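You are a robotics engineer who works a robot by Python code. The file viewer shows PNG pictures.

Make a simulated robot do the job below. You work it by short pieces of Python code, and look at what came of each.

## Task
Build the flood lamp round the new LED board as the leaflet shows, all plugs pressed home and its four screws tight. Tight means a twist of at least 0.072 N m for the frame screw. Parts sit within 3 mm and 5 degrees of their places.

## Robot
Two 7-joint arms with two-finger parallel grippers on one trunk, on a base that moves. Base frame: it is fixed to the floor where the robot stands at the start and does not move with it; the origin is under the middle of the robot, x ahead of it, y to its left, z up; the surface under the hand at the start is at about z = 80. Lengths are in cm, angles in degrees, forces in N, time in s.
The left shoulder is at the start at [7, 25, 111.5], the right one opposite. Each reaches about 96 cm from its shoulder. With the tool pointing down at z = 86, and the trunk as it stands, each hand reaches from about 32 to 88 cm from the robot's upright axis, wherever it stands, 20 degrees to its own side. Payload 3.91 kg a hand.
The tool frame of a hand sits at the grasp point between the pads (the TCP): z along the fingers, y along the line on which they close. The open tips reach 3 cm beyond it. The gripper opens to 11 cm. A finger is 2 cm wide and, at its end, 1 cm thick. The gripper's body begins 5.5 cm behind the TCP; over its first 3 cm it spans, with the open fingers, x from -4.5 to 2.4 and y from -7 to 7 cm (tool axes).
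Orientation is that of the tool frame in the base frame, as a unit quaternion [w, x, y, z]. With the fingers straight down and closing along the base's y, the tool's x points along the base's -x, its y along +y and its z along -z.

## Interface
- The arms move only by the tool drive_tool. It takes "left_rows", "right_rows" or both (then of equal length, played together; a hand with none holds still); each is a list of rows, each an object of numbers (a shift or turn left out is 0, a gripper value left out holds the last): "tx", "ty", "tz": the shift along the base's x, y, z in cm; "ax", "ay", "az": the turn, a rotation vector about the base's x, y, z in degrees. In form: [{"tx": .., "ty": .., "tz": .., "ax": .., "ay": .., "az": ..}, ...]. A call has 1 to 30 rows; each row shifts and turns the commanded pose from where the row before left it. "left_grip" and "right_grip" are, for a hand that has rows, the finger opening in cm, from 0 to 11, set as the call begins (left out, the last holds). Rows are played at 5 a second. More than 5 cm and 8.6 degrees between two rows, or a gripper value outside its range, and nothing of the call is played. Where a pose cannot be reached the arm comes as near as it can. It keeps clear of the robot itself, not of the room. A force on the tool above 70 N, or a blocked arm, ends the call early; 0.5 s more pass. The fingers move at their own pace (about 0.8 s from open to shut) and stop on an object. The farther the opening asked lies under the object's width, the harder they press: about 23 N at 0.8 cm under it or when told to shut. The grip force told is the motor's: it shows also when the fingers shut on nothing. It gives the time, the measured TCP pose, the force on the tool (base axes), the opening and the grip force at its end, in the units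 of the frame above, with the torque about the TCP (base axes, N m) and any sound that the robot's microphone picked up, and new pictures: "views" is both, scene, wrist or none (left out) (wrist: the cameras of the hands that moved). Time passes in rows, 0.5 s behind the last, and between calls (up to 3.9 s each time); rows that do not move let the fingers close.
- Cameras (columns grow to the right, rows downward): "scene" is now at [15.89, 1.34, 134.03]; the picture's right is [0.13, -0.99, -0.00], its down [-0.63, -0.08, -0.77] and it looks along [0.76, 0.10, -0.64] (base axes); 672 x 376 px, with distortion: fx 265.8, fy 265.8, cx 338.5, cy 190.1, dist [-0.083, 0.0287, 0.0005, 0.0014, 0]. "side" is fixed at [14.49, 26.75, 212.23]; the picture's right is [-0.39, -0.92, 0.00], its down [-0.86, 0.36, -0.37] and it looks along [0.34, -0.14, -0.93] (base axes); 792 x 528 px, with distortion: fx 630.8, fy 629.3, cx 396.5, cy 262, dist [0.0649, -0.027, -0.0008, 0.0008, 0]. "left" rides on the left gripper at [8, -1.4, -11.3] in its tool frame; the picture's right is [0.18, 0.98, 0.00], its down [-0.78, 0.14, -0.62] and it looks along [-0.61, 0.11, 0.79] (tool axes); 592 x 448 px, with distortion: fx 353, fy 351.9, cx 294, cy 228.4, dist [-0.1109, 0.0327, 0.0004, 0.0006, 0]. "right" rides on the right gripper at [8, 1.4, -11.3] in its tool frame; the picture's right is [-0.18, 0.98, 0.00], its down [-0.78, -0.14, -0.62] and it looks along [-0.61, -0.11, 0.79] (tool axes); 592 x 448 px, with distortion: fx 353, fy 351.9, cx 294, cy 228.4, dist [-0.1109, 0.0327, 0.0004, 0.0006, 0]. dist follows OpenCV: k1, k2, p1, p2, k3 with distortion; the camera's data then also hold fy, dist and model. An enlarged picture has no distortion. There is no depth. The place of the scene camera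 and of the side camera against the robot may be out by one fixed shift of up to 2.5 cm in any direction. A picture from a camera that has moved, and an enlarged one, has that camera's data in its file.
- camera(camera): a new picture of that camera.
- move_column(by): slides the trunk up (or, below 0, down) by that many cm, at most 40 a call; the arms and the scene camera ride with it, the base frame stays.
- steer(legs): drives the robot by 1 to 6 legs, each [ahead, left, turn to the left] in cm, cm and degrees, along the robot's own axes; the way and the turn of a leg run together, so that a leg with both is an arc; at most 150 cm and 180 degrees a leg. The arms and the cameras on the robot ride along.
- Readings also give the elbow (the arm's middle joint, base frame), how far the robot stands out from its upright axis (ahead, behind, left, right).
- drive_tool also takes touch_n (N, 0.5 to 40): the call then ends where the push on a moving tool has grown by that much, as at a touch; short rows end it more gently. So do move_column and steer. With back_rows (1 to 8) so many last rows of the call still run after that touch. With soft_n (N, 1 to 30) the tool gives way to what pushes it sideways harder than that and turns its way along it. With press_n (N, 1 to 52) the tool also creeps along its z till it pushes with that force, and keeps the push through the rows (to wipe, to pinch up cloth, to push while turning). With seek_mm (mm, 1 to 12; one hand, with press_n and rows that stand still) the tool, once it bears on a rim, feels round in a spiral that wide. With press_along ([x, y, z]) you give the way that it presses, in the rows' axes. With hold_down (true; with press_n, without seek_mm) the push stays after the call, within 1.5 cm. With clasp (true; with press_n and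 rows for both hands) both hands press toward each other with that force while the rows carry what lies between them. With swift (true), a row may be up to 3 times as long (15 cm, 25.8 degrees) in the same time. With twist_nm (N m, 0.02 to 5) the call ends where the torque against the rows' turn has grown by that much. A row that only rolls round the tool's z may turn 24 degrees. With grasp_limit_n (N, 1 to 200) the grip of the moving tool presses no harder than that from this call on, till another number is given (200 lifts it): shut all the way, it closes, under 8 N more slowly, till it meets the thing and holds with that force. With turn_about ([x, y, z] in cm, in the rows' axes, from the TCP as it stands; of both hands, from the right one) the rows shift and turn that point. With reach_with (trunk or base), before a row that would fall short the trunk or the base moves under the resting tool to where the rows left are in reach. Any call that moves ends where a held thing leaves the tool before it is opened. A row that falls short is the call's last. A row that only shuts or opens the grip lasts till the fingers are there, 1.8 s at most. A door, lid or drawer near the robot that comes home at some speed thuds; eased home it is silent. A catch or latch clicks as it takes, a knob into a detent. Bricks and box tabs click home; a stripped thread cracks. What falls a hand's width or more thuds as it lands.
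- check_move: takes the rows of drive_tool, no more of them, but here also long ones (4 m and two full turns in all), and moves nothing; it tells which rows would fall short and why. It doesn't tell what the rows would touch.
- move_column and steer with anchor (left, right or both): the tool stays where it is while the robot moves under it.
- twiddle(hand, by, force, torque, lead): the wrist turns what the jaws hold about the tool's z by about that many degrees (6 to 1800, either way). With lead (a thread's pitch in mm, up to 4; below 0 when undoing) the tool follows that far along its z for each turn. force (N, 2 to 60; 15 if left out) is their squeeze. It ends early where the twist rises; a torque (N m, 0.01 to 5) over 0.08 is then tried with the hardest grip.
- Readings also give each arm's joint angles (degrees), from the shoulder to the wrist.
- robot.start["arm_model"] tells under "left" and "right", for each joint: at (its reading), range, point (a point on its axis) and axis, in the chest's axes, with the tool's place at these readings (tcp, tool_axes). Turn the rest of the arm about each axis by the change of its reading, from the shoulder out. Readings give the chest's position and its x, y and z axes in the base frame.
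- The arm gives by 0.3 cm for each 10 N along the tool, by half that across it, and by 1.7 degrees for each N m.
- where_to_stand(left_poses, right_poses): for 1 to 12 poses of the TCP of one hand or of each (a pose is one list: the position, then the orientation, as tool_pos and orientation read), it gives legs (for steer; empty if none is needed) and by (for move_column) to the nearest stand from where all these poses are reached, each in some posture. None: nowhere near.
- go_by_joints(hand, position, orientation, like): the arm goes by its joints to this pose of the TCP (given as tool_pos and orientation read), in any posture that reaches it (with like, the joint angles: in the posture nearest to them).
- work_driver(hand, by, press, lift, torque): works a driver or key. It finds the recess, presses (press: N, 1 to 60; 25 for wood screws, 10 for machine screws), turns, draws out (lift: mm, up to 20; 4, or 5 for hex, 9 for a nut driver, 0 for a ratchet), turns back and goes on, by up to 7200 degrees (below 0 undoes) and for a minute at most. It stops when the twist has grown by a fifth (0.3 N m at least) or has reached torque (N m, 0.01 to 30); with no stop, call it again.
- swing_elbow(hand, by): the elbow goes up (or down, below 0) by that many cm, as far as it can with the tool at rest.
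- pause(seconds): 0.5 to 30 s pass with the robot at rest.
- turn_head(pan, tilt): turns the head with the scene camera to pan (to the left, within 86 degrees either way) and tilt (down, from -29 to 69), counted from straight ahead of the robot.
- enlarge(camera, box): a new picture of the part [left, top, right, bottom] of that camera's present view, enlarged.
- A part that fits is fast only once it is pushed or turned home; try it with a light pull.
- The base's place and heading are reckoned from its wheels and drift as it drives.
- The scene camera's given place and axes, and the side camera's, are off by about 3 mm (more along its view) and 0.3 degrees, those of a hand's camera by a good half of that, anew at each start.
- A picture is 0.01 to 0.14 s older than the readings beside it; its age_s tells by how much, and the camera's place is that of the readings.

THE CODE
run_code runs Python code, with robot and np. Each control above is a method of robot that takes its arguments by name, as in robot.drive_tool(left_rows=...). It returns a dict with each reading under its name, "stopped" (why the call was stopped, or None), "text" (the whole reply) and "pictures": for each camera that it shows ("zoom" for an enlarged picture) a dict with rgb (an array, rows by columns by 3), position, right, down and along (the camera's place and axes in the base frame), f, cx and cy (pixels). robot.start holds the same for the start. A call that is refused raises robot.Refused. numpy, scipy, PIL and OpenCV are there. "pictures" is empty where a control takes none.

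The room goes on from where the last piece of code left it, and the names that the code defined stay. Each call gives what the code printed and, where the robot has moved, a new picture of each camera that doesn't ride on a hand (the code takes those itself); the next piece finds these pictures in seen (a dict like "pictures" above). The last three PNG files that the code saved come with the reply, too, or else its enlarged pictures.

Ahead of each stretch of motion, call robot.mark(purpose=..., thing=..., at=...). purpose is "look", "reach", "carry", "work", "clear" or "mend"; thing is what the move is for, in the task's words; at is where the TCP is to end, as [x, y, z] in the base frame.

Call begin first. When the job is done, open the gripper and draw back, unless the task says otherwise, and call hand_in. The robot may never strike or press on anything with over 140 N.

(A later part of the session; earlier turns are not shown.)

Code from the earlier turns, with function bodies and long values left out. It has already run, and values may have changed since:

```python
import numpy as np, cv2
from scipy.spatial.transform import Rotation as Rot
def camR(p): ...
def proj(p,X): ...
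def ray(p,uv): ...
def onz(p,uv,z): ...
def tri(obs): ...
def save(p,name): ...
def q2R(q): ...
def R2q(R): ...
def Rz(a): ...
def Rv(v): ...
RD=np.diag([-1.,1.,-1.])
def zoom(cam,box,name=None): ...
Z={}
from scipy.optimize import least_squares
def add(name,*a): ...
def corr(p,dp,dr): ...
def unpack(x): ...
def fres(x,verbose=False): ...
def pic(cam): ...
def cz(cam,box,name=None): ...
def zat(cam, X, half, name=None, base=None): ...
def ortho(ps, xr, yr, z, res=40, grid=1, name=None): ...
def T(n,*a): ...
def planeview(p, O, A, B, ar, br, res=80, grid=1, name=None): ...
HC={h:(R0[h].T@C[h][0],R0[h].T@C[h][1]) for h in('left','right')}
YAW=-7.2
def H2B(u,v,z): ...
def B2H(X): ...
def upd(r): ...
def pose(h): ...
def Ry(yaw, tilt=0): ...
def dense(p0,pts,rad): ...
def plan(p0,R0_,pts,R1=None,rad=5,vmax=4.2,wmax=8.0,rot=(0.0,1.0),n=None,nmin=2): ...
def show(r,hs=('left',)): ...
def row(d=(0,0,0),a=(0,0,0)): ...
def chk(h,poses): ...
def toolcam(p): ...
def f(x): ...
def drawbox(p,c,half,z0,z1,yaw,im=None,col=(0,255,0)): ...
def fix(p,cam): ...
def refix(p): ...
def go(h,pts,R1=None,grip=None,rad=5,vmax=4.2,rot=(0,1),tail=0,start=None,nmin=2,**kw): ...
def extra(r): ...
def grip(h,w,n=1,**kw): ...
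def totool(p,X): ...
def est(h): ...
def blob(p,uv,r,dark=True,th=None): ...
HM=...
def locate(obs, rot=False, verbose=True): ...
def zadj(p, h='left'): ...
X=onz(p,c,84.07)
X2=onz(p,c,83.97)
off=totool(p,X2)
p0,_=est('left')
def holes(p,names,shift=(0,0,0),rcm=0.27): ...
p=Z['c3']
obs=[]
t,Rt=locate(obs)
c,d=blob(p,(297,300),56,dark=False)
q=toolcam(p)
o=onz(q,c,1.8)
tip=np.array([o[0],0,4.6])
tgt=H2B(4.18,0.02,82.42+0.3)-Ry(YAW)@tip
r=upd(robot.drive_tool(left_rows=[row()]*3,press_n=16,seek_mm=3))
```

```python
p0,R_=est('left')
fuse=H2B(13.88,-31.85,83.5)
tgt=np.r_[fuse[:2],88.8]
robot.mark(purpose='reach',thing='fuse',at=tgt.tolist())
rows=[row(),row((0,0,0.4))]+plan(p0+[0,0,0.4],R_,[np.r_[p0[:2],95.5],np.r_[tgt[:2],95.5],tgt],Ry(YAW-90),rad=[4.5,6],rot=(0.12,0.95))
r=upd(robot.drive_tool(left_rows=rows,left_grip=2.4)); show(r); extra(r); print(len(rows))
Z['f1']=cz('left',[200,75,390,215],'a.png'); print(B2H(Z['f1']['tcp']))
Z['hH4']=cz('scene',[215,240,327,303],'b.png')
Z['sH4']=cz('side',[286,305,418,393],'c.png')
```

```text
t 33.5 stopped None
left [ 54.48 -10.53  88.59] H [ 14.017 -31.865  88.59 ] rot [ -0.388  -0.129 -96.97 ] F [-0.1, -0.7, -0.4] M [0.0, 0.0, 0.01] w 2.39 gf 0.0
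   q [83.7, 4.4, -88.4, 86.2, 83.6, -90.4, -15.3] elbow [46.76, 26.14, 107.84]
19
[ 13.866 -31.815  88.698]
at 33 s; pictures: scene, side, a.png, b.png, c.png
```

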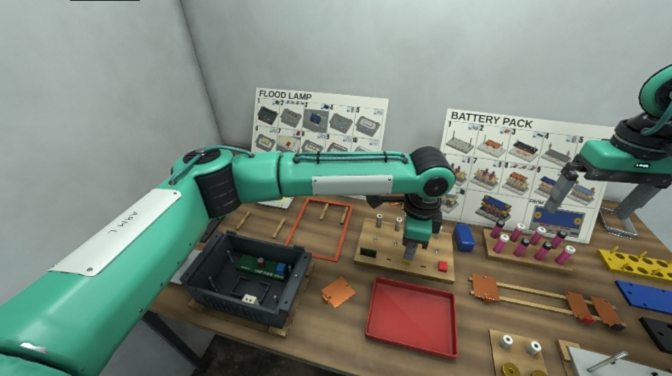

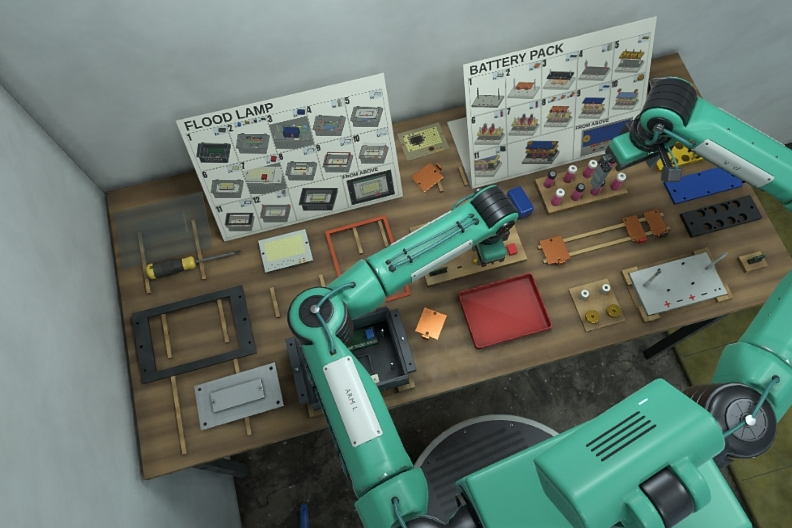

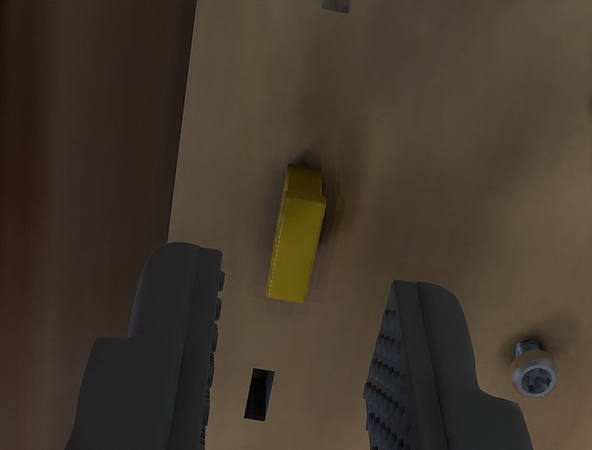

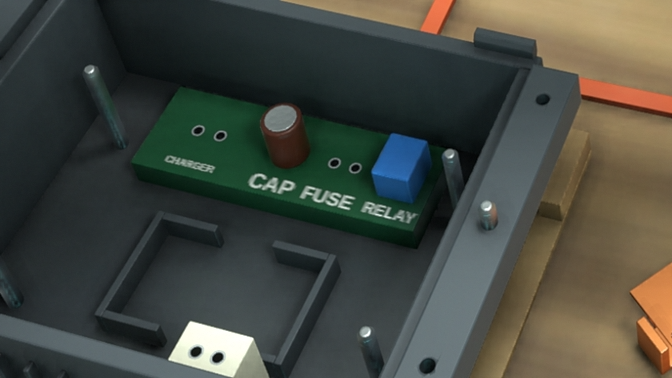

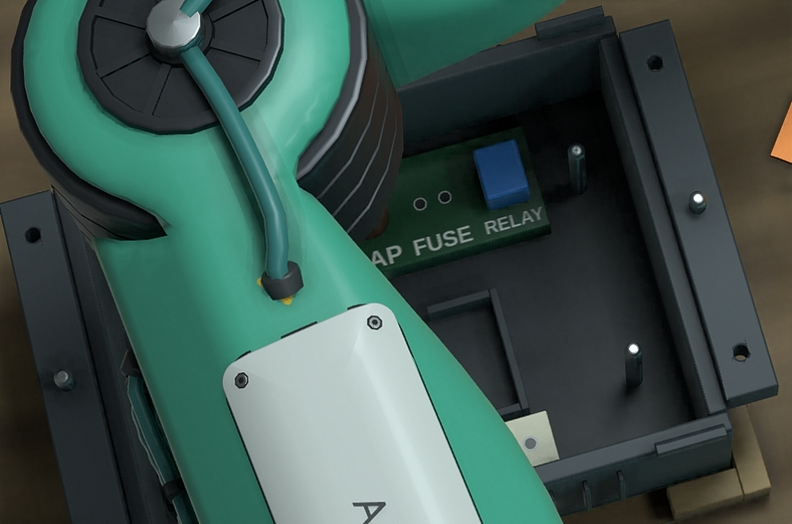

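```python
def locfix(p,obs):
    def f(x): return np.r_[np.concatenate([proj(corr(p,x[:3],x[3:]),H2B(*(HM[n] if isinstance(n,str) else n)))-uv for n,uv in obs]),x[:3]/0.3,x[3:]/0.1]
    s=least_squares(f,np.zeros(6)); print('res',np.round(s.fun[:-6],1),s.x); return corr(p,s.x[:3],s.x[3:])
def height(p,uv,u,v):
    s=least_squares(lambda z: proj(p,H2B(u,v,z[0]))-uv,[85.]); return round(s.x[0],2),np.round(s.fun,1)
q=locfix(Z['hH4'],[('chg1',(198,130.5)),('chg2',(220,136)),('fus1',(334.5,163.5)),('fus2',(355.5,168.5)),('soc1',(195.5,352)),('soc2',(217,357.5)),('hFR',(543,99.5)),('hNR',(427,366))])
print('cap top',height(q,(281.5,119),4.18,0.02),'relay',height(q,(393,133),5.08,-4.2),height(q,(373,194),3.28,-4.2))
p=zadj(Z['f1']); uvs=[(285,195),(326,201),(304,303),(266,297)]
P_=np.array([onz(p,uv,83.35) for uv in uvs]); X=P_.mean(0); print(totool(p,P_),totool(p,X),B2H(X))
tgt=np.r_[X[:2],85.4]
robot.mark(purpose='reach',thing='fuse',at=tgt.tolist())
r=go('left',[np.r_[tgt[:2],87.8],tgt],Ry(YAW-90),vmax=1.2,rad=1)
Z['f2']=zadj(cz('left',[220,95,370,210],'a.png'))
```

```text
res [ 0.2 -0.1  0.4 -0.3  0.1 -0.3 -0.1 -0.3 -0.1 -0.   0.1  0.4 -0.4 -0.  -0.2  0.4] [-0.112  0.02  -0.026 -0.007 -0.031 -0.031]
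cap top (np.float64(84.61), array([-2.1,  0.7])) relay (np.float64(83.99), array([-1.7,  0.4])) (np.float64(82.6), array([ 4. , -1.1]))
[[ 0.983 -0.363  5.291]
 [ 1.002  0.305  5.289]
 [-0.874  0.297  5.297]
 [-0.877 -0.364  5.299]] [ 0.059 -0.031  5.294] [ 13.894 -31.803  83.35 ]
t 34.5 stopped None
left [ 54.54 -10.44  85.42] H [ 14.066 -31.768  85.42 ] rot [  0.13   -0.13  -97.542] F [-1.2, -0.1, 0.0] M [-0.03, -0.02, 0.02] w 2.39 gf 0.0
   q [81.2, 4.4, -90.2, 85.8, 80.9, -88.4, -15.9] elbow [46.69, 26.22, 105.67]
at 35 s; pictures: scene, side, a.png
```

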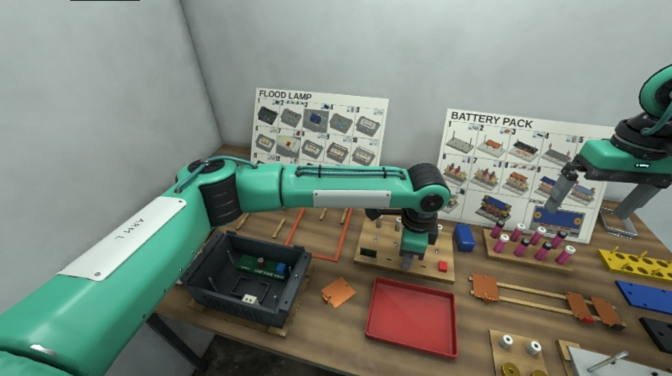

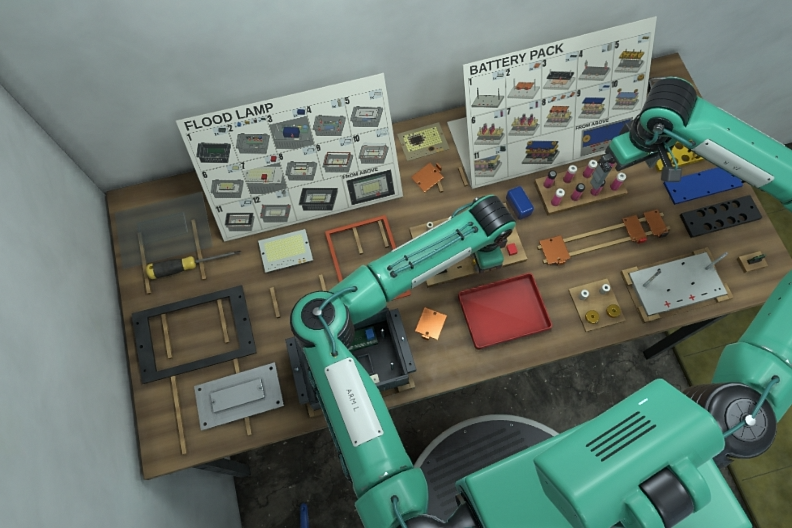

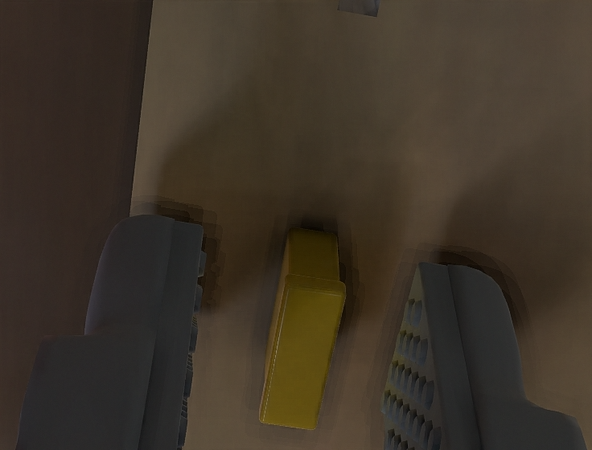

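```python
def tcam(p):
    q=toolcam(p); q['position']=q['position']+HC[p['cam']][0]; return q
p=Z['f2']; uvs=[(286,273),(347,283),(316,431),(258,422)]
P_=np.array([onz(p,uv,83.35) for uv in uvs]); print(totool(p,P_),totool(p,P_.mean(0)))
off=totool(p,P_.mean(0))
if abs(off[1])<0.16:
    r=grip('left',0,1)
    Z['f3']=cz('left',[220,95,370,210],'b.png')
    p0,_=est('left'); tgt=H2B(4.18,-2.37-off[0],88.9)
    robot.mark(purpose='carry',thing='fuse',at=tgt.tolist())
    r=go('left',[np.r_[p0[:2],96.3],np.r_[tgt[:2],96.3],tgt],Ry(YAW-90),rad=[7,5])
    Z['f4']=cz('left',[200,15,400,215],'a.png'); Z['f4f']=pic('left'); save(Z['f4f'],'c.png')
```

```text
[[ 0.965 -0.298  2.155]
 [ 0.963  0.384  2.157]
 [-1.026  0.42   2.16 ]
 [-1.021 -0.28   2.158]] [-0.03   0.056  2.157]
t 35.1 stopped None
left [ 54.54 -10.45  85.43] H [ 14.067 -31.778  85.43 ] rot [  0.13   -0.13  -97.542] F [0.0, -0.6, 0.1] M [-0.01, -0.01, 0.02] w 0.58 gf 23.1
   q [81.3, 4.4, -90.2, 85.8, 81.0, -88.4, -15.9] elbow [46.59, 25.95, 105.7]
  * left_mean force : [-0.19, 0.12, -0.06]
  * right_mean force : [0.25, 0.01, 0.08]
t 38.5 stopped None
left [48.42 20.19 88.81] H [ 4.155 -2.147 88.81 ] rot [  0.13   -0.13  -97.542] F [0.3, 0.6, 0.3] M [-0.06, 0.02, 0.0] w 0.58 gf 23.2
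   q [80.3, 50.1, -85.0, 121.1, 83.1, -90.9, -26.8] elbow [33.75, 54.35, 107.36]
at 38 s; pictures: scene, side, b.png, a.png, c.png
```

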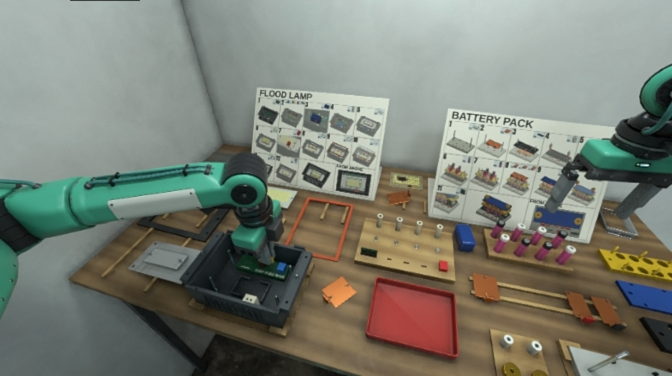

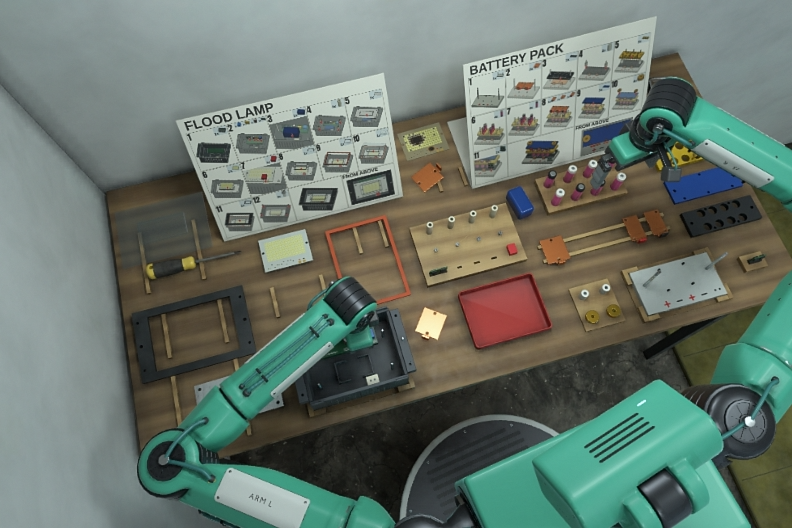

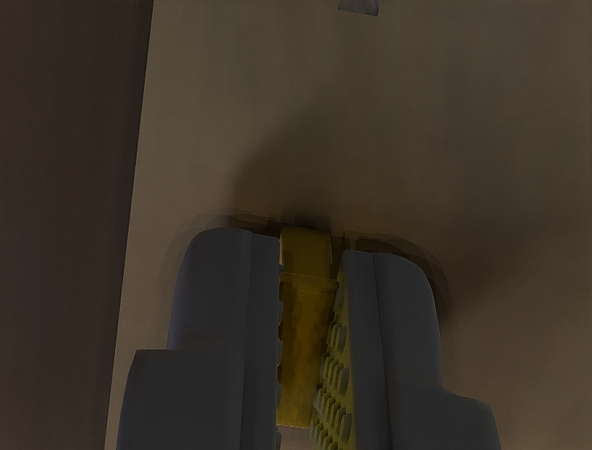

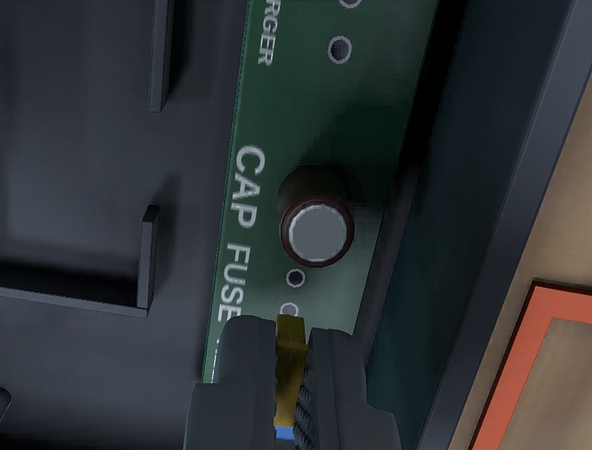

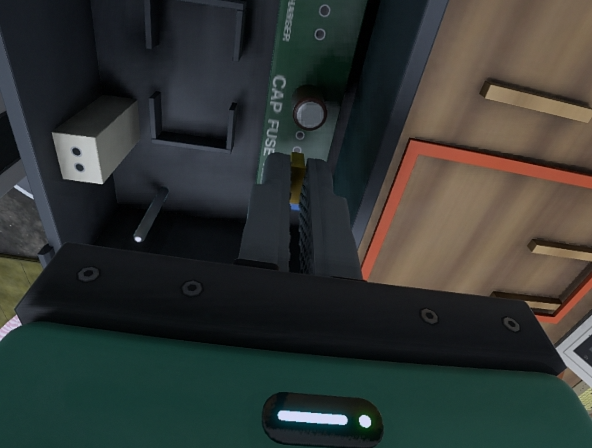

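```python
def bright(p,name,g=0.6,k=1.0):
    a=p['rgb'].astype(float)/255; a=a/np.percentile(a,99.5)*k; save((np.clip(a,0,1)**g*255).astype(np.uint8),name)
Z['f5']=cz('left',[255,120,345,215]); bright(Z['f5'],'a.png',0.8)
Z['f6']=cz('left',[275,0,365,68],'b.png')
Z['f7']=cz('left',[40,115,150,250],'c.png')
```

```text
at 38 s; pictures: a.png, b.png, c.png
```

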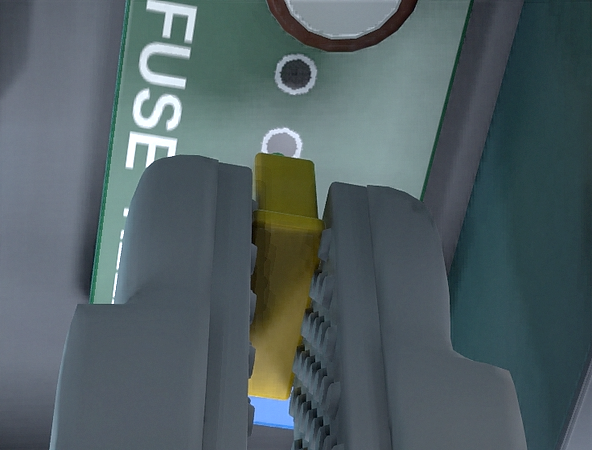

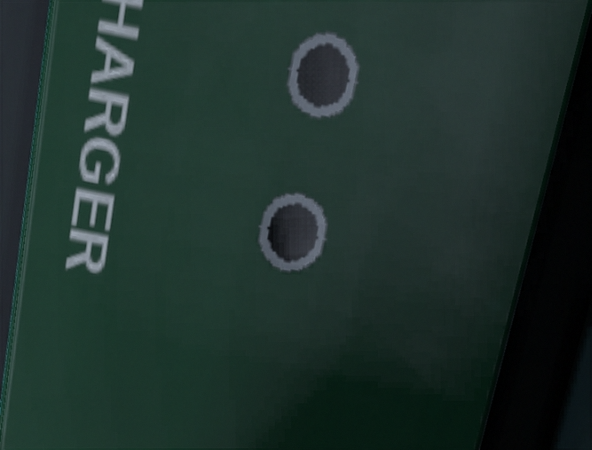

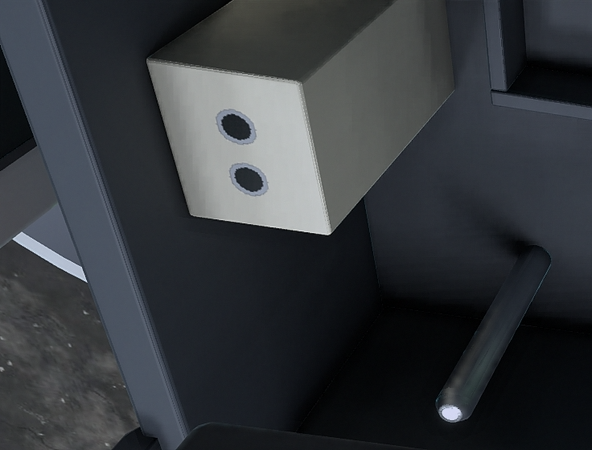

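```python
q=tcam(Z['f5'])
for zt in (2.0,2.15,2.3): print(zt,onz(q,(288,220),zt),onz(q,(268,398),zt),onz(q,(286,156),zt+1.5))
obs=[(Z['f5'],'fus1',(296,74.5)),(Z['f6'],'chg1',(323,75)),(Z['f6'],'chg2',(292.5,232)),(Z['f7'],'soc1',blob(Z['f7'],(236,127),19)[0]),(Z['f7'],'soc2',blob(Z['f7'],(248,179),18)[0]),(Z['f7'],'pNR',(451,413))]
t,Rt=locate(obs); print(B2H(t),B2H(Z['f5']['tcp']),Rot.from_matrix(Rt@RD.T).as_rotvec(degrees=True))
pp=Z['f5']; cc=corr(pp,np.zeros(3),np.zeros(3))
print('fus1 in tool',onz(q,(296,74.5),t[2]-82.42),onz(q,(282,146),t[2]-82.42))
```

```text
2.0 [ 0.994 -0.052  2.   ] [-0.908  0.113  2.   ] [ 0.889 -0.036  3.5  ]
2.15 [ 0.916 -0.035  2.15 ] [-1.008  0.131  2.15 ] [ 0.818 -0.021  3.65 ]
2.3 [ 0.839 -0.019  2.3  ] [-1.107  0.149  2.3  ] [ 0.747 -0.006  3.8  ]
shift [-0.016 -0.045  0.244 -0.053  0.024 -0.053] res [-0.9 -0.6  0.1  0.   0.1 -0.   0.5 -0.7  0.5 -0.5 -0.6  2. ]
[ 3.979 -2.335 89.055] [ 4.    -2.276 88.804] [  0.053  -0.161 -97.514]
fus1 in tool [0.413 0.198 6.635] [-0.475  0.203  6.635]
at 38 s; pictures: none, as the robot has not moved
```

```python
def insert(thing,t,Rt,Rg,tip,hole,gap=0.3,press=16,seek=3,h='left',depth=0.9):
    tgt=np.asarray(hole)+[0,0,gap]-Rg@np.asarray(tip); print('tgt',B2H(tgt),'d',tgt-t)
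    robot.mark(purpose='carry',thing=thing,at=tgt.tolist())
    r=go(h,[np.r_[tgt[:2],tgt[2]+min(0.8,(t[2]-tgt[2])/2)],tgt],Rg,start=(t,Rt),vmax=1.0,rad=1)
    robot.mark(purpose='work',thing=thing,at=(tgt-[0,0,depth]).tolist())
    r=upd(robot.drive_tool(**{h+'_rows':[row()]*3},press_n=press,seek_mm=seek)); show(r,(h,)); extra(r); return r
r=insert('fuse',t,Rt,Ry(YAW-90),[-0.06,0.02,4.3],H2B(4.18,-2.37,82.42))
Z['f8']=cz('left',[220,95,370,210]); bright(Z['f8'],'a.png',0.8); print(B2H(Z['f8']['tcp']))
```

```text
tgt [ 4.16 -2.31 87.02] d [ 0.183  0.002 -2.035]
t 39.5 stopped None
left [48.6  20.09 86.7 ] H [ 4.346 -2.223 86.7  ] rot [  0.129   0.129 -96.971] F [0.1, 0.3, -0.7] M [-0.01, -0.02, 0.01] w 0.58 gf 23.1
   q [78.4, 49.8, -86.0, 120.2, 80.9, -89.6, -26.8] elbow [33.68, 54.1, 106.59]
t 42.7 stopped stopped in row 3 (left hand): it sank and bears again, or is held from two sides; the commanded pose is now the measured one
left [48.68 20.09 85.91] H [ 4.425 -2.213 85.91 ] rot [ -0.259   0.13  -97.132] F [-3.0, -1.3, 2.3] M [-0.04, 0.08, -0.02] w 0.58 gf 23.4
   q [77.5, 49.8, -86.2, 119.7, 80.2, -89.0, -27.3] elbow [33.83, 54.26, 105.91]
  * left_mean force : [-0.15, 0.69, 7.6]
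  * right_mean force : [-0.09, 0.01, -0.05]
  * the left tool went since the first touch : [0.06, 0.06, -0.65]
  * heard : snap
  * stopped in row 3 (left hand) : it sank and bears again, or is held from two sides; the commanded pose is now the measured one
[ 4.244 -2.219 85.889]
at 43 s; pictures: scene, side, a.png
```

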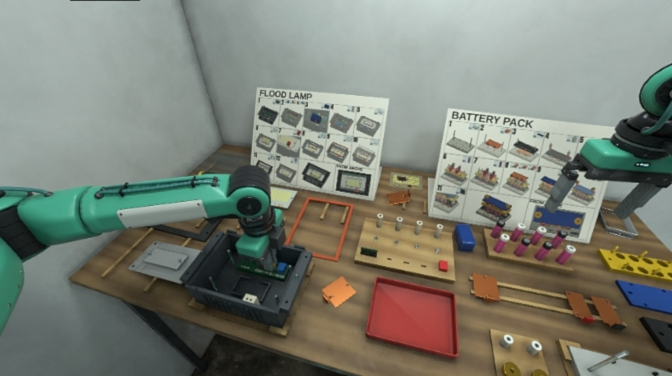

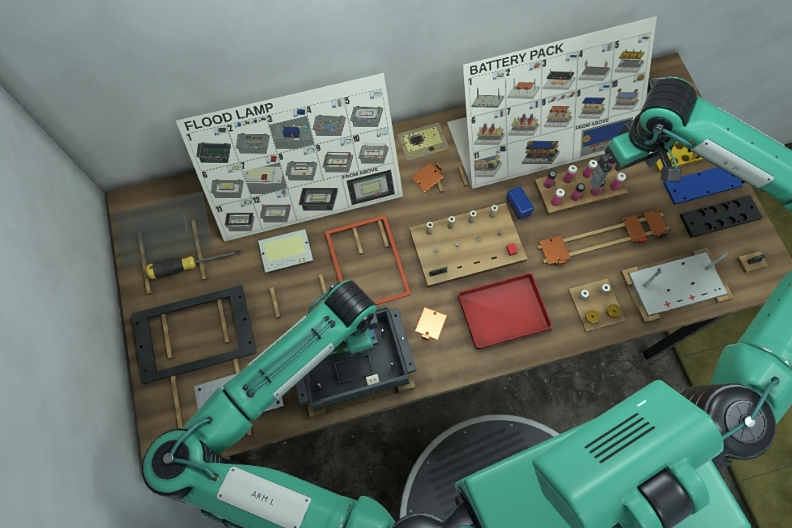

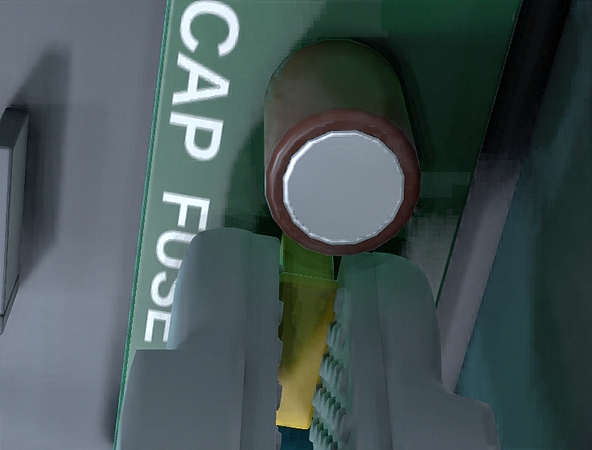

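```python
p0,R_=est('left')
chg=H2B(13.9,-22.89,84.28)
tgt=np.r_[chg[:2],89.3]
robot.mark(purpose='reach',thing='charger module',at=tgt.tolist())
rows=[row(),row((0,0,0.4))]+plan(p0+[0,0,0.4],R_,[np.r_[p0[:2],95.3],np.r_[tgt[:2],95.3],tgt],Ry(YAW-90),rad=[4,5.5])
r=upd(robot.drive_tool(left_rows=rows,left_grip=1.3)); show(r); extra(r); print(len(rows))
Z['g1']=zadj(cz('left',[220,85,380,225])); bright(Z['g1'],'a.png',0.7); print(B2H(Z['g1']['tcp']))
Z['hH5']=cz('scene',[215,240,327,303],'b.png')
Z['hC']=cz('scene',[345,235,405,275],'c.png')
```

```text
t 46.0 stopped None
left [55.56 -1.64 89.13] H [ 13.975 -22.91   89.13 ] rot [  0.259  -0.    -97.132] F [1.4, 0.4, 0.2] M [0.01, -0.03, 0.0] w 1.32 gf 0.1
   q [81.9, 16.2, -85.9, 94.9, 82.0, -92.5, -18.9] elbow [45.7, 34.34, 106.83]
13
[ 13.864 -22.944  89.173]
at 46 s; pictures: scene, side, a.png, b.png, c.png
```

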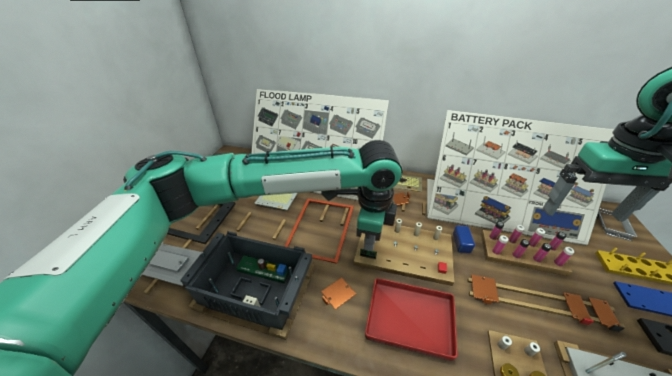

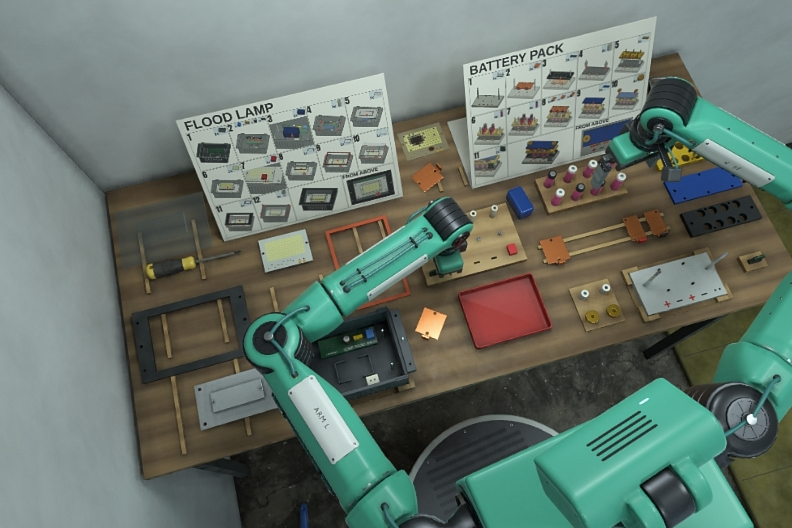

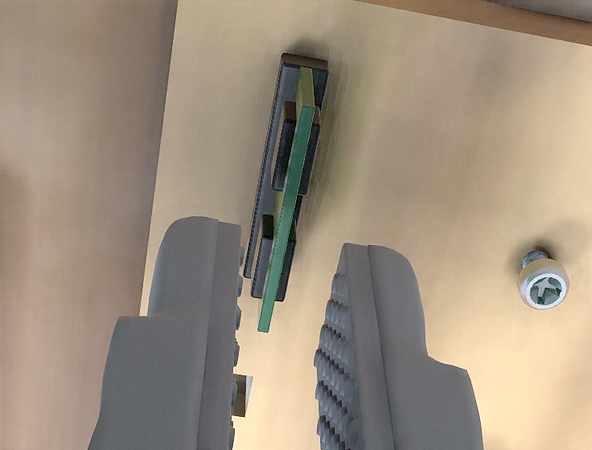

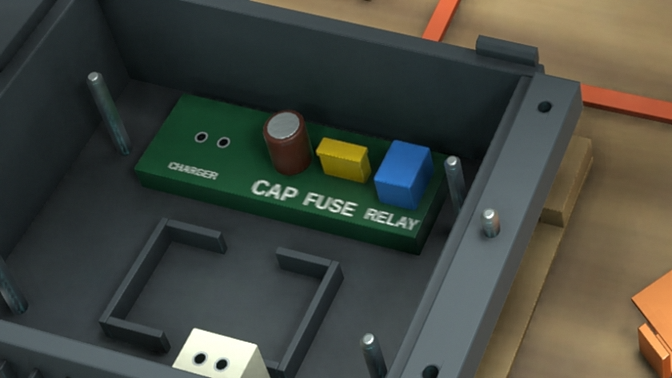

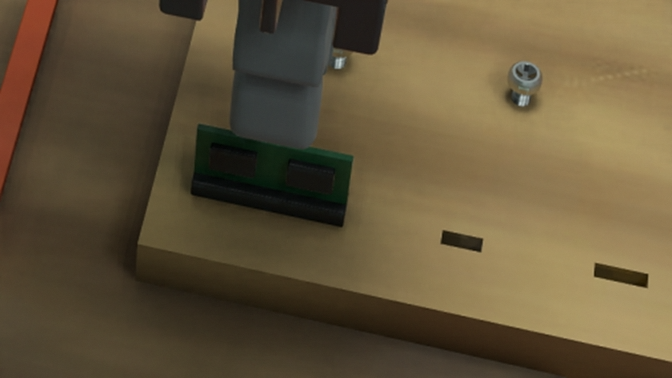

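```python
p=Z['g1']
for z in (84.0,84.1,84.28):
    P_=np.array([onz(p,uv,z) for uv in [(308,107),(264,331)]]); print(z,totool(p,P_),np.linalg.norm(P_[0]-P_[1]))
P_=np.array([onz(p,uv,84.1) for uv in [(308,107),(264,331)]]); X=P_.mean(0); print(B2H(X))
tgt=np.r_[X[:2],85.7]
robot.mark(purpose='reach',thing='charger module',at=tgt.tolist())
r=go('left',[np.r_[tgt[:2],88.3],tgt],None,grip=1.9,vmax=1.2,rad=1)
Z['g2']=zadj(cz('left',[210,105,380,245])); bright(Z['g2'],'a.png',0.7)
```

```text
84.0 [[ 1.972  0.066  5.177]
 [-1.975  0.085  5.169]] 3.9476234760154956
84.1 [[ 2.008  0.057  5.077]
 [-1.915  0.075  5.069]] 3.923385269614387
84.28 [[ 2.072  0.04   4.897]
 [-1.808  0.058  4.889]] 3.879756498092385
[ 13.938 -22.887  84.1  ]
t 47.4 stopped None
left [55.63 -1.6  85.73] H [ 14.039 -22.861  85.73 ] rot [  0.259   0.13  -97.132] F [-0.4, -0.5, -0.5] M [0.0, 0.02, 0.01] w 1.88 gf 0.0
   q [79.2, 16.2, -87.5, 93.9, 79.3, -90.3, -19.6] elbow [45.3, 34.05, 105.21]
at 47 s; pictures: scene, side, a.png
```

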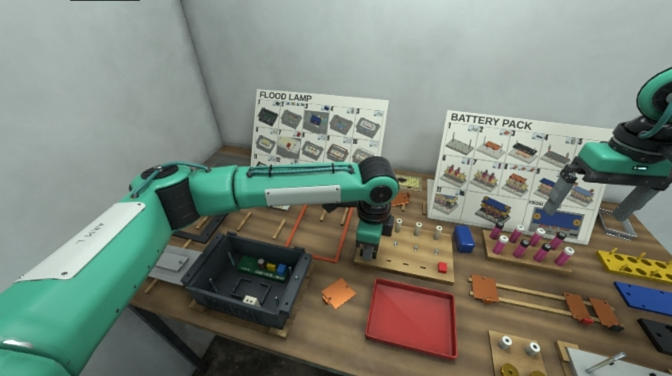

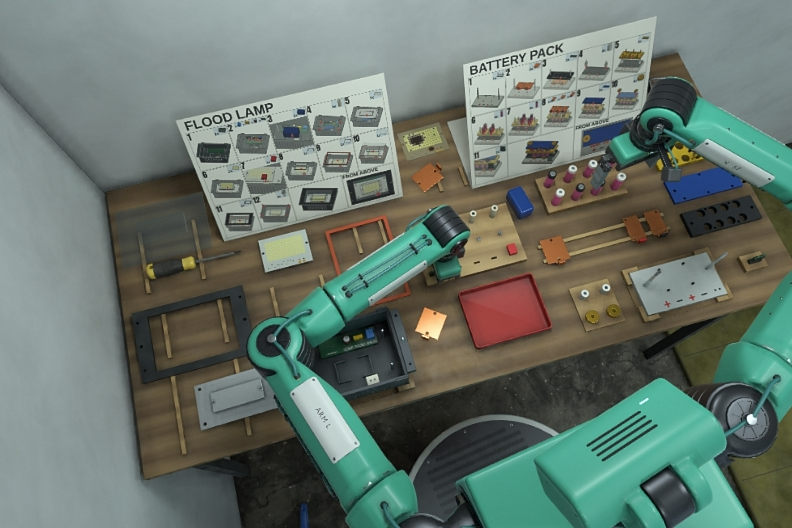

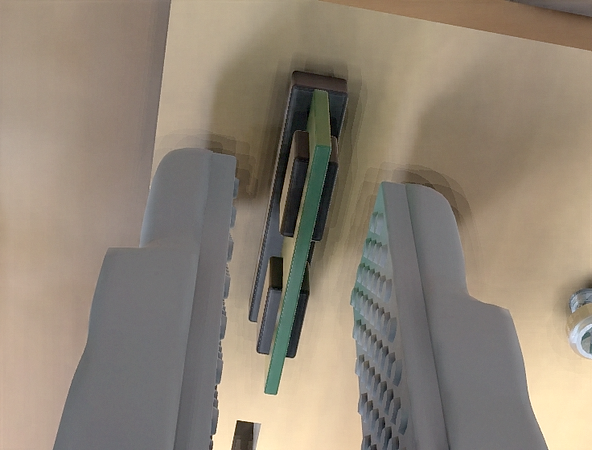

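```python
p=Z['g2']
for z in (84.0,84.1,84.28):
    P_=np.array([onz(p,uv,z) for uv in [(323,146),(271,394)]]); print(z,totool(p,P_),np.linalg.norm(P_[0]-P_[1]))
a=cz('side',[0,60,200,220],'a.png'); b=cz('scene',[150,0,300,170],'b.png'); c=cz('side',[100,380,320,528],'c.png')
```

```text
84.0 [[ 1.906 -0.019  1.719]
 [-2.044 -0.009  1.698]] 3.949541762526517
84.1 [[ 1.952 -0.031  1.62 ]
 [-1.967 -0.02   1.599]] 3.9188053416324546
84.28 [[ 2.034 -0.051  1.44 ]
 [-1.83  -0.041  1.419]] 3.8634797840231347
at 47 s; pictures: a.png, b.png, c.png
```

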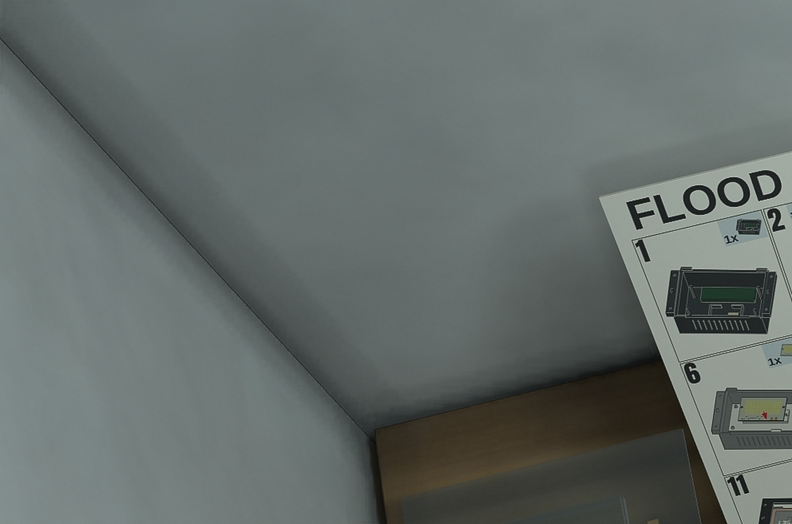

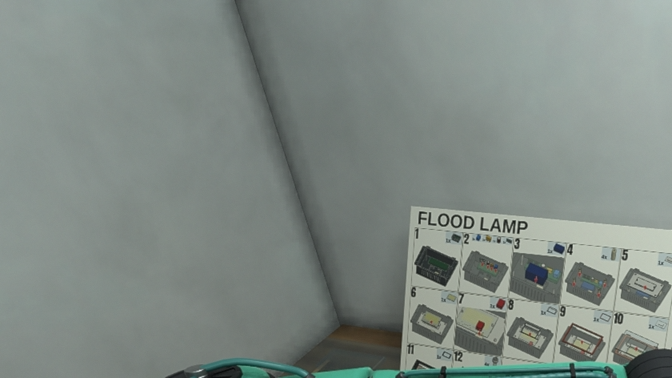

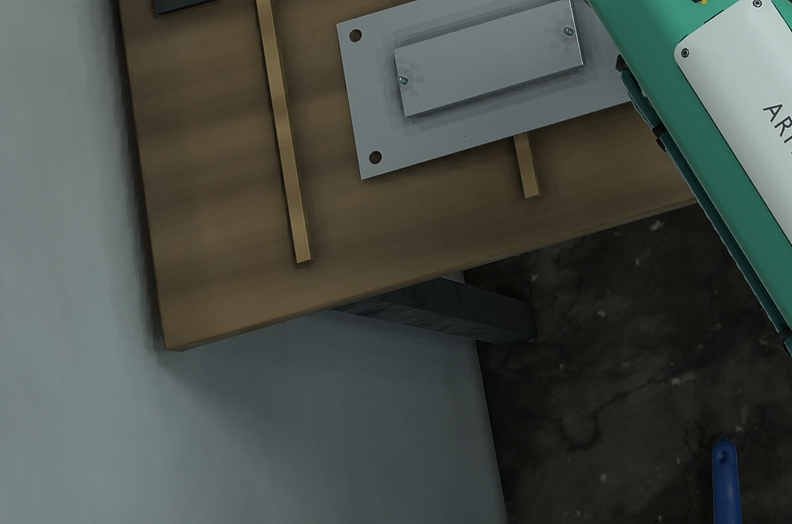

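```python
print('wall foot',B2H(onz(c,(477,345),0)),B2H(onz(c,(507,522),0)),'table corner',B2H(onz(c,(163,348),80.3)),B2H(onz(a,(375,429),80.3)))
print('corner',B2H(onz(a,(366,431),80.3)), 'leaflet top', B2H(tri([(a,(599,197)),(b,(411,207))])[0]))
r=grip('left',0,1)
Z['g3']=zadj(cz('left',[210,105,380,245])); bright(Z['g3'],'b.png',0.7)
p0,_=est('left'); tgt=H2B(4.18,3.62+0.05,89.3)
robot.mark(purpose='carry',thing='charger module',at=tgt.tolist())
r=go('left',[np.r_[p0[:2],96.5],np.r_[tgt[:2],96.5],tgt],Ry(YAW-90),rad=[7,6])
Z['g4']=cz('left',[210,105,380,245]); bright(Z['g4'],'a.png',0.7); Z['g4f']=pic('left'); save(Z['g4f'],'c.png')
```

```text
wall foot [-6.499 46.122  0.   ] [-21.64   46.303   0.   ] table corner [-10.732  44.877  80.3  ] [54.786 44.672 80.3  ]
corner [54.802 45.306 80.3  ] leaflet top [ 49.851  20.94  106.37 ]
t 48.0 stopped None
left [55.6  -1.59 85.74] H [ 14.008 -22.855  85.74 ] rot [  0.259  -0.259 -97.056] F [-0.4, -0.2, -0.2] M [-0.01, 0.02, -0.02] w 0.55 gf 22.8
   q [79.2, 16.3, -87.5, 94.2, 79.1, -90.1, -19.4] elbow [45.02, 34.21, 105.55]
  * left_mean force : [0.14, 0.36, 0.26]
  * right_mean force : [-0.05, 0.34, 0.02]
t 51.0 stopped None
left [49.14 26.04 89.27] H [ 4.136  3.747 89.27 ] rot [  0.259  -0.13  -97.056] F [0.4, 0.3, 0.1] M [-0.02, -0.01, 0.04] w 0.55 gf 22.8
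   q [78.0, 57.5, -80.4, 120.2, 83.8, -92.6, -35.1] elbow [29.86, 57.92, 107.0]
at 51 s; pictures: scene, side, b.png, a.png, c.png
```

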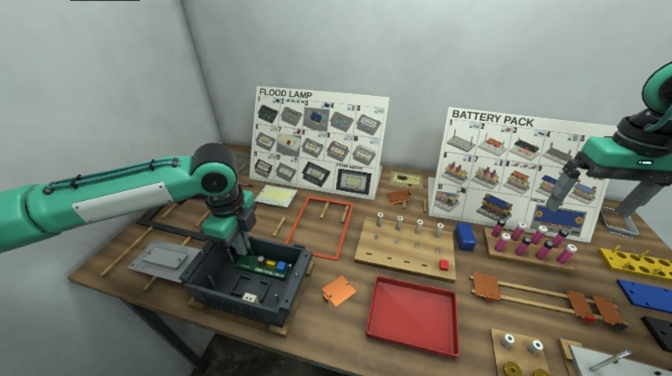

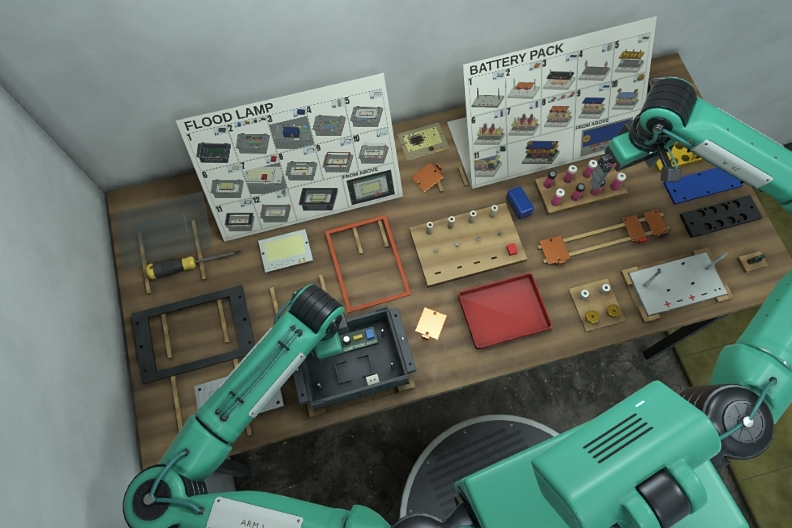

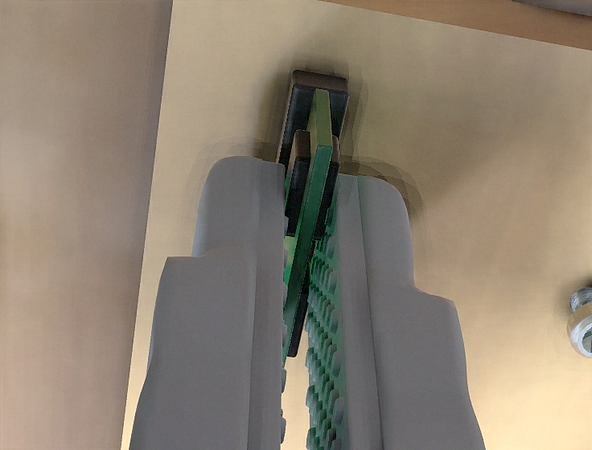

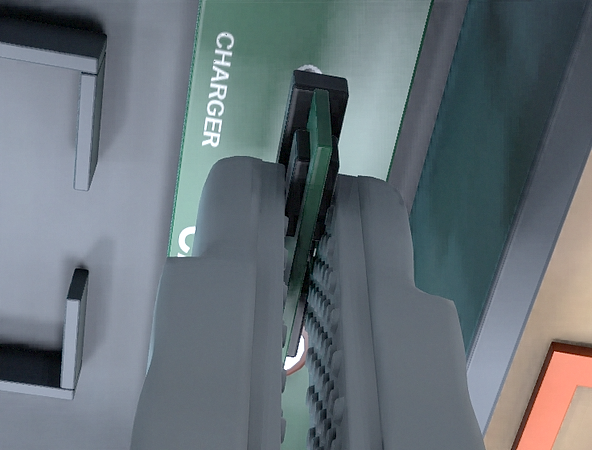

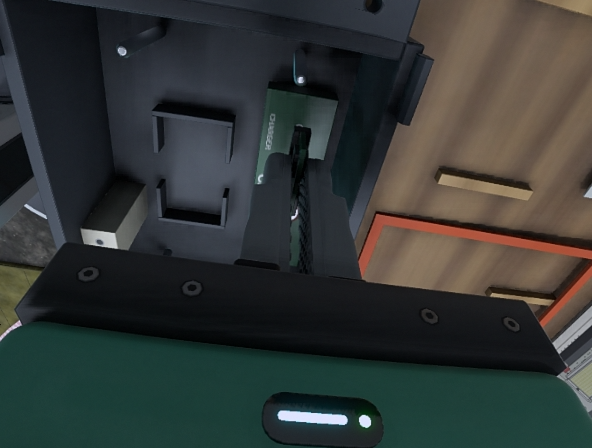

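```python
Z['g5']=cz('left',[255,55,365,150],'a.png'); Z['g6']=cz('left',[80,15,180,90],'b.png'); Z['g7']=cz('left',[60,190,160,265],'c.png')
for k,n in (('g5','pFL'),('g6','pNL'),('g7','soc1'),('g5','chg1')):
    print(n,proj(Z[k],H2B(*HM[n])+[0,0,-0.2]))
```

```text
pFL [245.364 141.795]
pNL [251.988 241.51 ]
soc1 [232.5   318.882]
chg1 [236.208 361.734]
at 51 s; pictures: a.png, b.png, c.png
```

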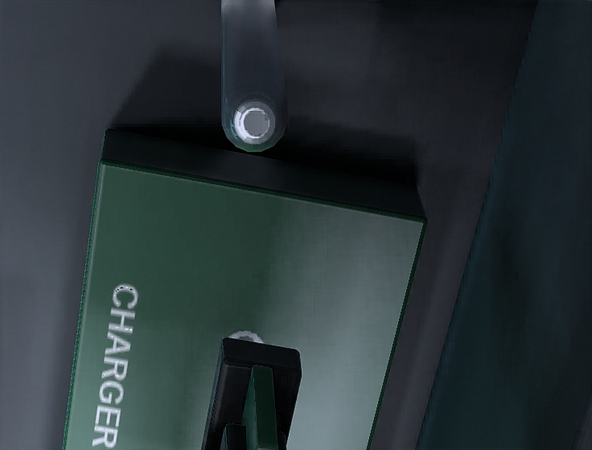

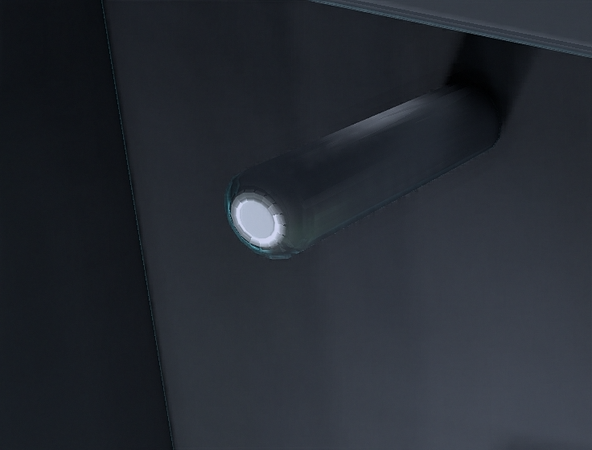

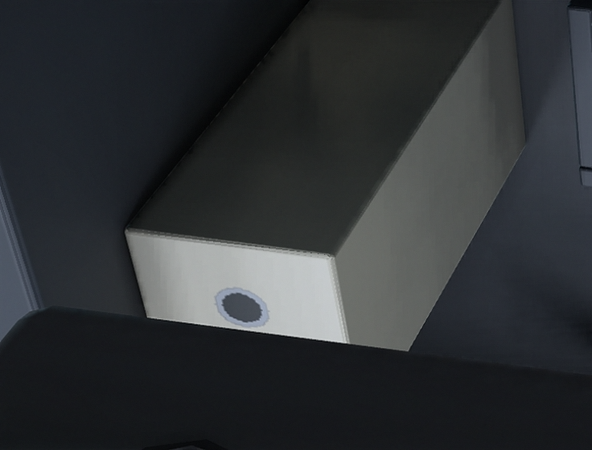

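```python
obs=[(Z['g5'],'pFL',(253.5,121.5)),(Z['g6'],'pNL',(255,217)),(Z['g7'],'soc1',(242,307.5)),(Z['g5'],(4.18,4.12+0.26,82.42),(248,331))]
t,Rt=locate(obs); print(B2H(t),B2H(Z['g5']['tcp']),Rot.from_matrix(Rt@RD.T).as_rotvec(degrees=True))
q=tcam(Z['g4']); print(onz(q,(323,146),1.68),onz(q,(321,71),3.95))
r=insert('charger module',t,Rt,Ry(YAW-90),[-0.04,0.0,4.6],H2B(4.18,3.62,82.42))
Z['g8']=cz('left',[210,105,380,245]); bright(Z['g8'],'a.png',0.8); print(B2H(Z['g8']['tcp']))
```

```text
shift [-0.035 -0.174  0.207  0.024  0.076 -0.179] res [ 0.4  0.3  0.8  1.2 -1.7  0.1  0.  -2.2]
[ 4.063  3.492 89.572] [ 4.115  3.67  89.369] [  0.188   0.007 -97.274]
[ 1.923 -0.025  1.68 ] [ 1.987 -0.015  3.95 ]
tgt [ 4.18  3.66 87.32] d [ 0.137  0.152 -2.252]
t 52.7 stopped None
left [49.44 26.24 87.09] H [ 4.409  3.983 87.09 ] rot [  0.13    0.259 -97.132] F [-3.1, 1.1, -0.4] M [0.04, 0.17, 0.0] w 0.55 gf 23.2
   q [76.7, 57.4, -82.7, 119.3, 81.8, -90.2, -35.8] elbow [29.65, 57.25, 106.36]
t 55.7 stopped stopped in row 3 (left hand): it sank and bears again, or is held from two sides; the commanded pose is now the measured one
left [49.37 26.06 86.2 ] H [ 4.362  3.796 86.2  ] rot [  0.389  -0.389 -97.218] F [-1.5, -0.8, 0.3] M [0.02, 0.05, -0.04] w 0.55 gf 23.1
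   q [75.7, 57.7, -82.8, 119.5, 80.4, -88.9, -35.8] elbow [29.26, 57.58, 105.94]
  * left_mean force : [-2.21, 0.17, 7.39]
  * right_mean force : [0.07, -0.06, 0.14]
  * the left tool went since the first touch : [-0.01, 0.03, -0.58]
  * heard : snap
  * stopped in row 3 (left hand) : it sank and bears again, or is held from two sides; the commanded pose is now the measured one
[ 4.185  3.899 86.24 ]
at 56 s; pictures: scene, side, a.png
```

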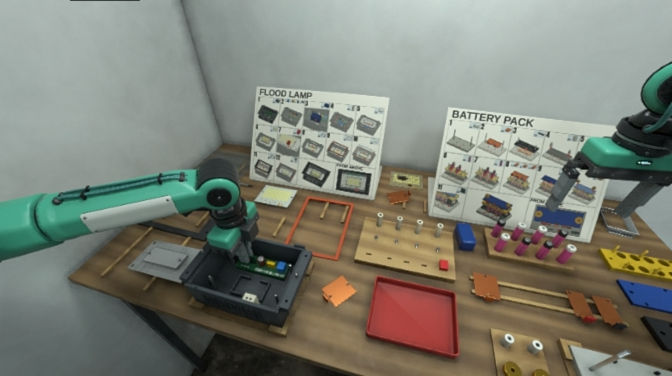

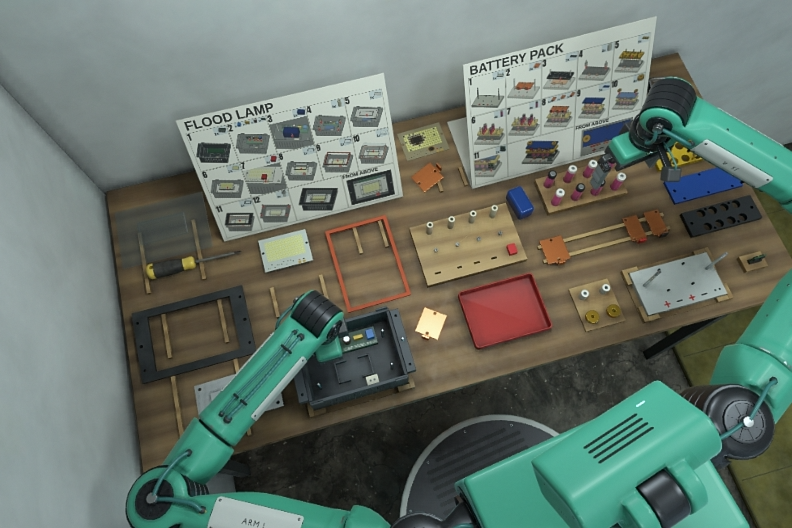

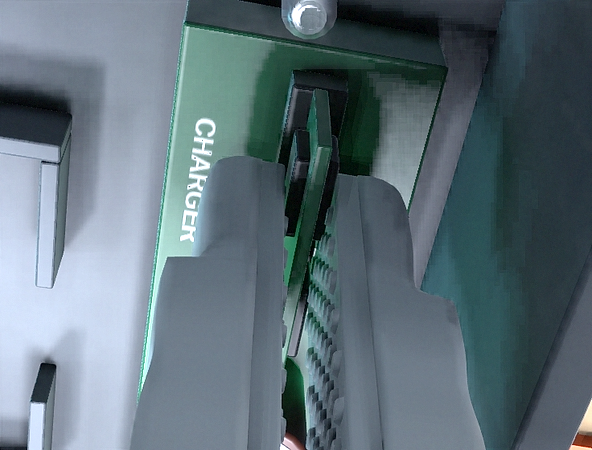

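```python
Z['sB']=cz('side',[480,175,560,228],'a.png'); Z['hB2']=cz('scene',[430,210,500,255],'b.png')
Z['rB']=cz('right',[330,130,480,250],'c.png')
```

```text
at 56 s; pictures: a.png, b.png, c.png
```

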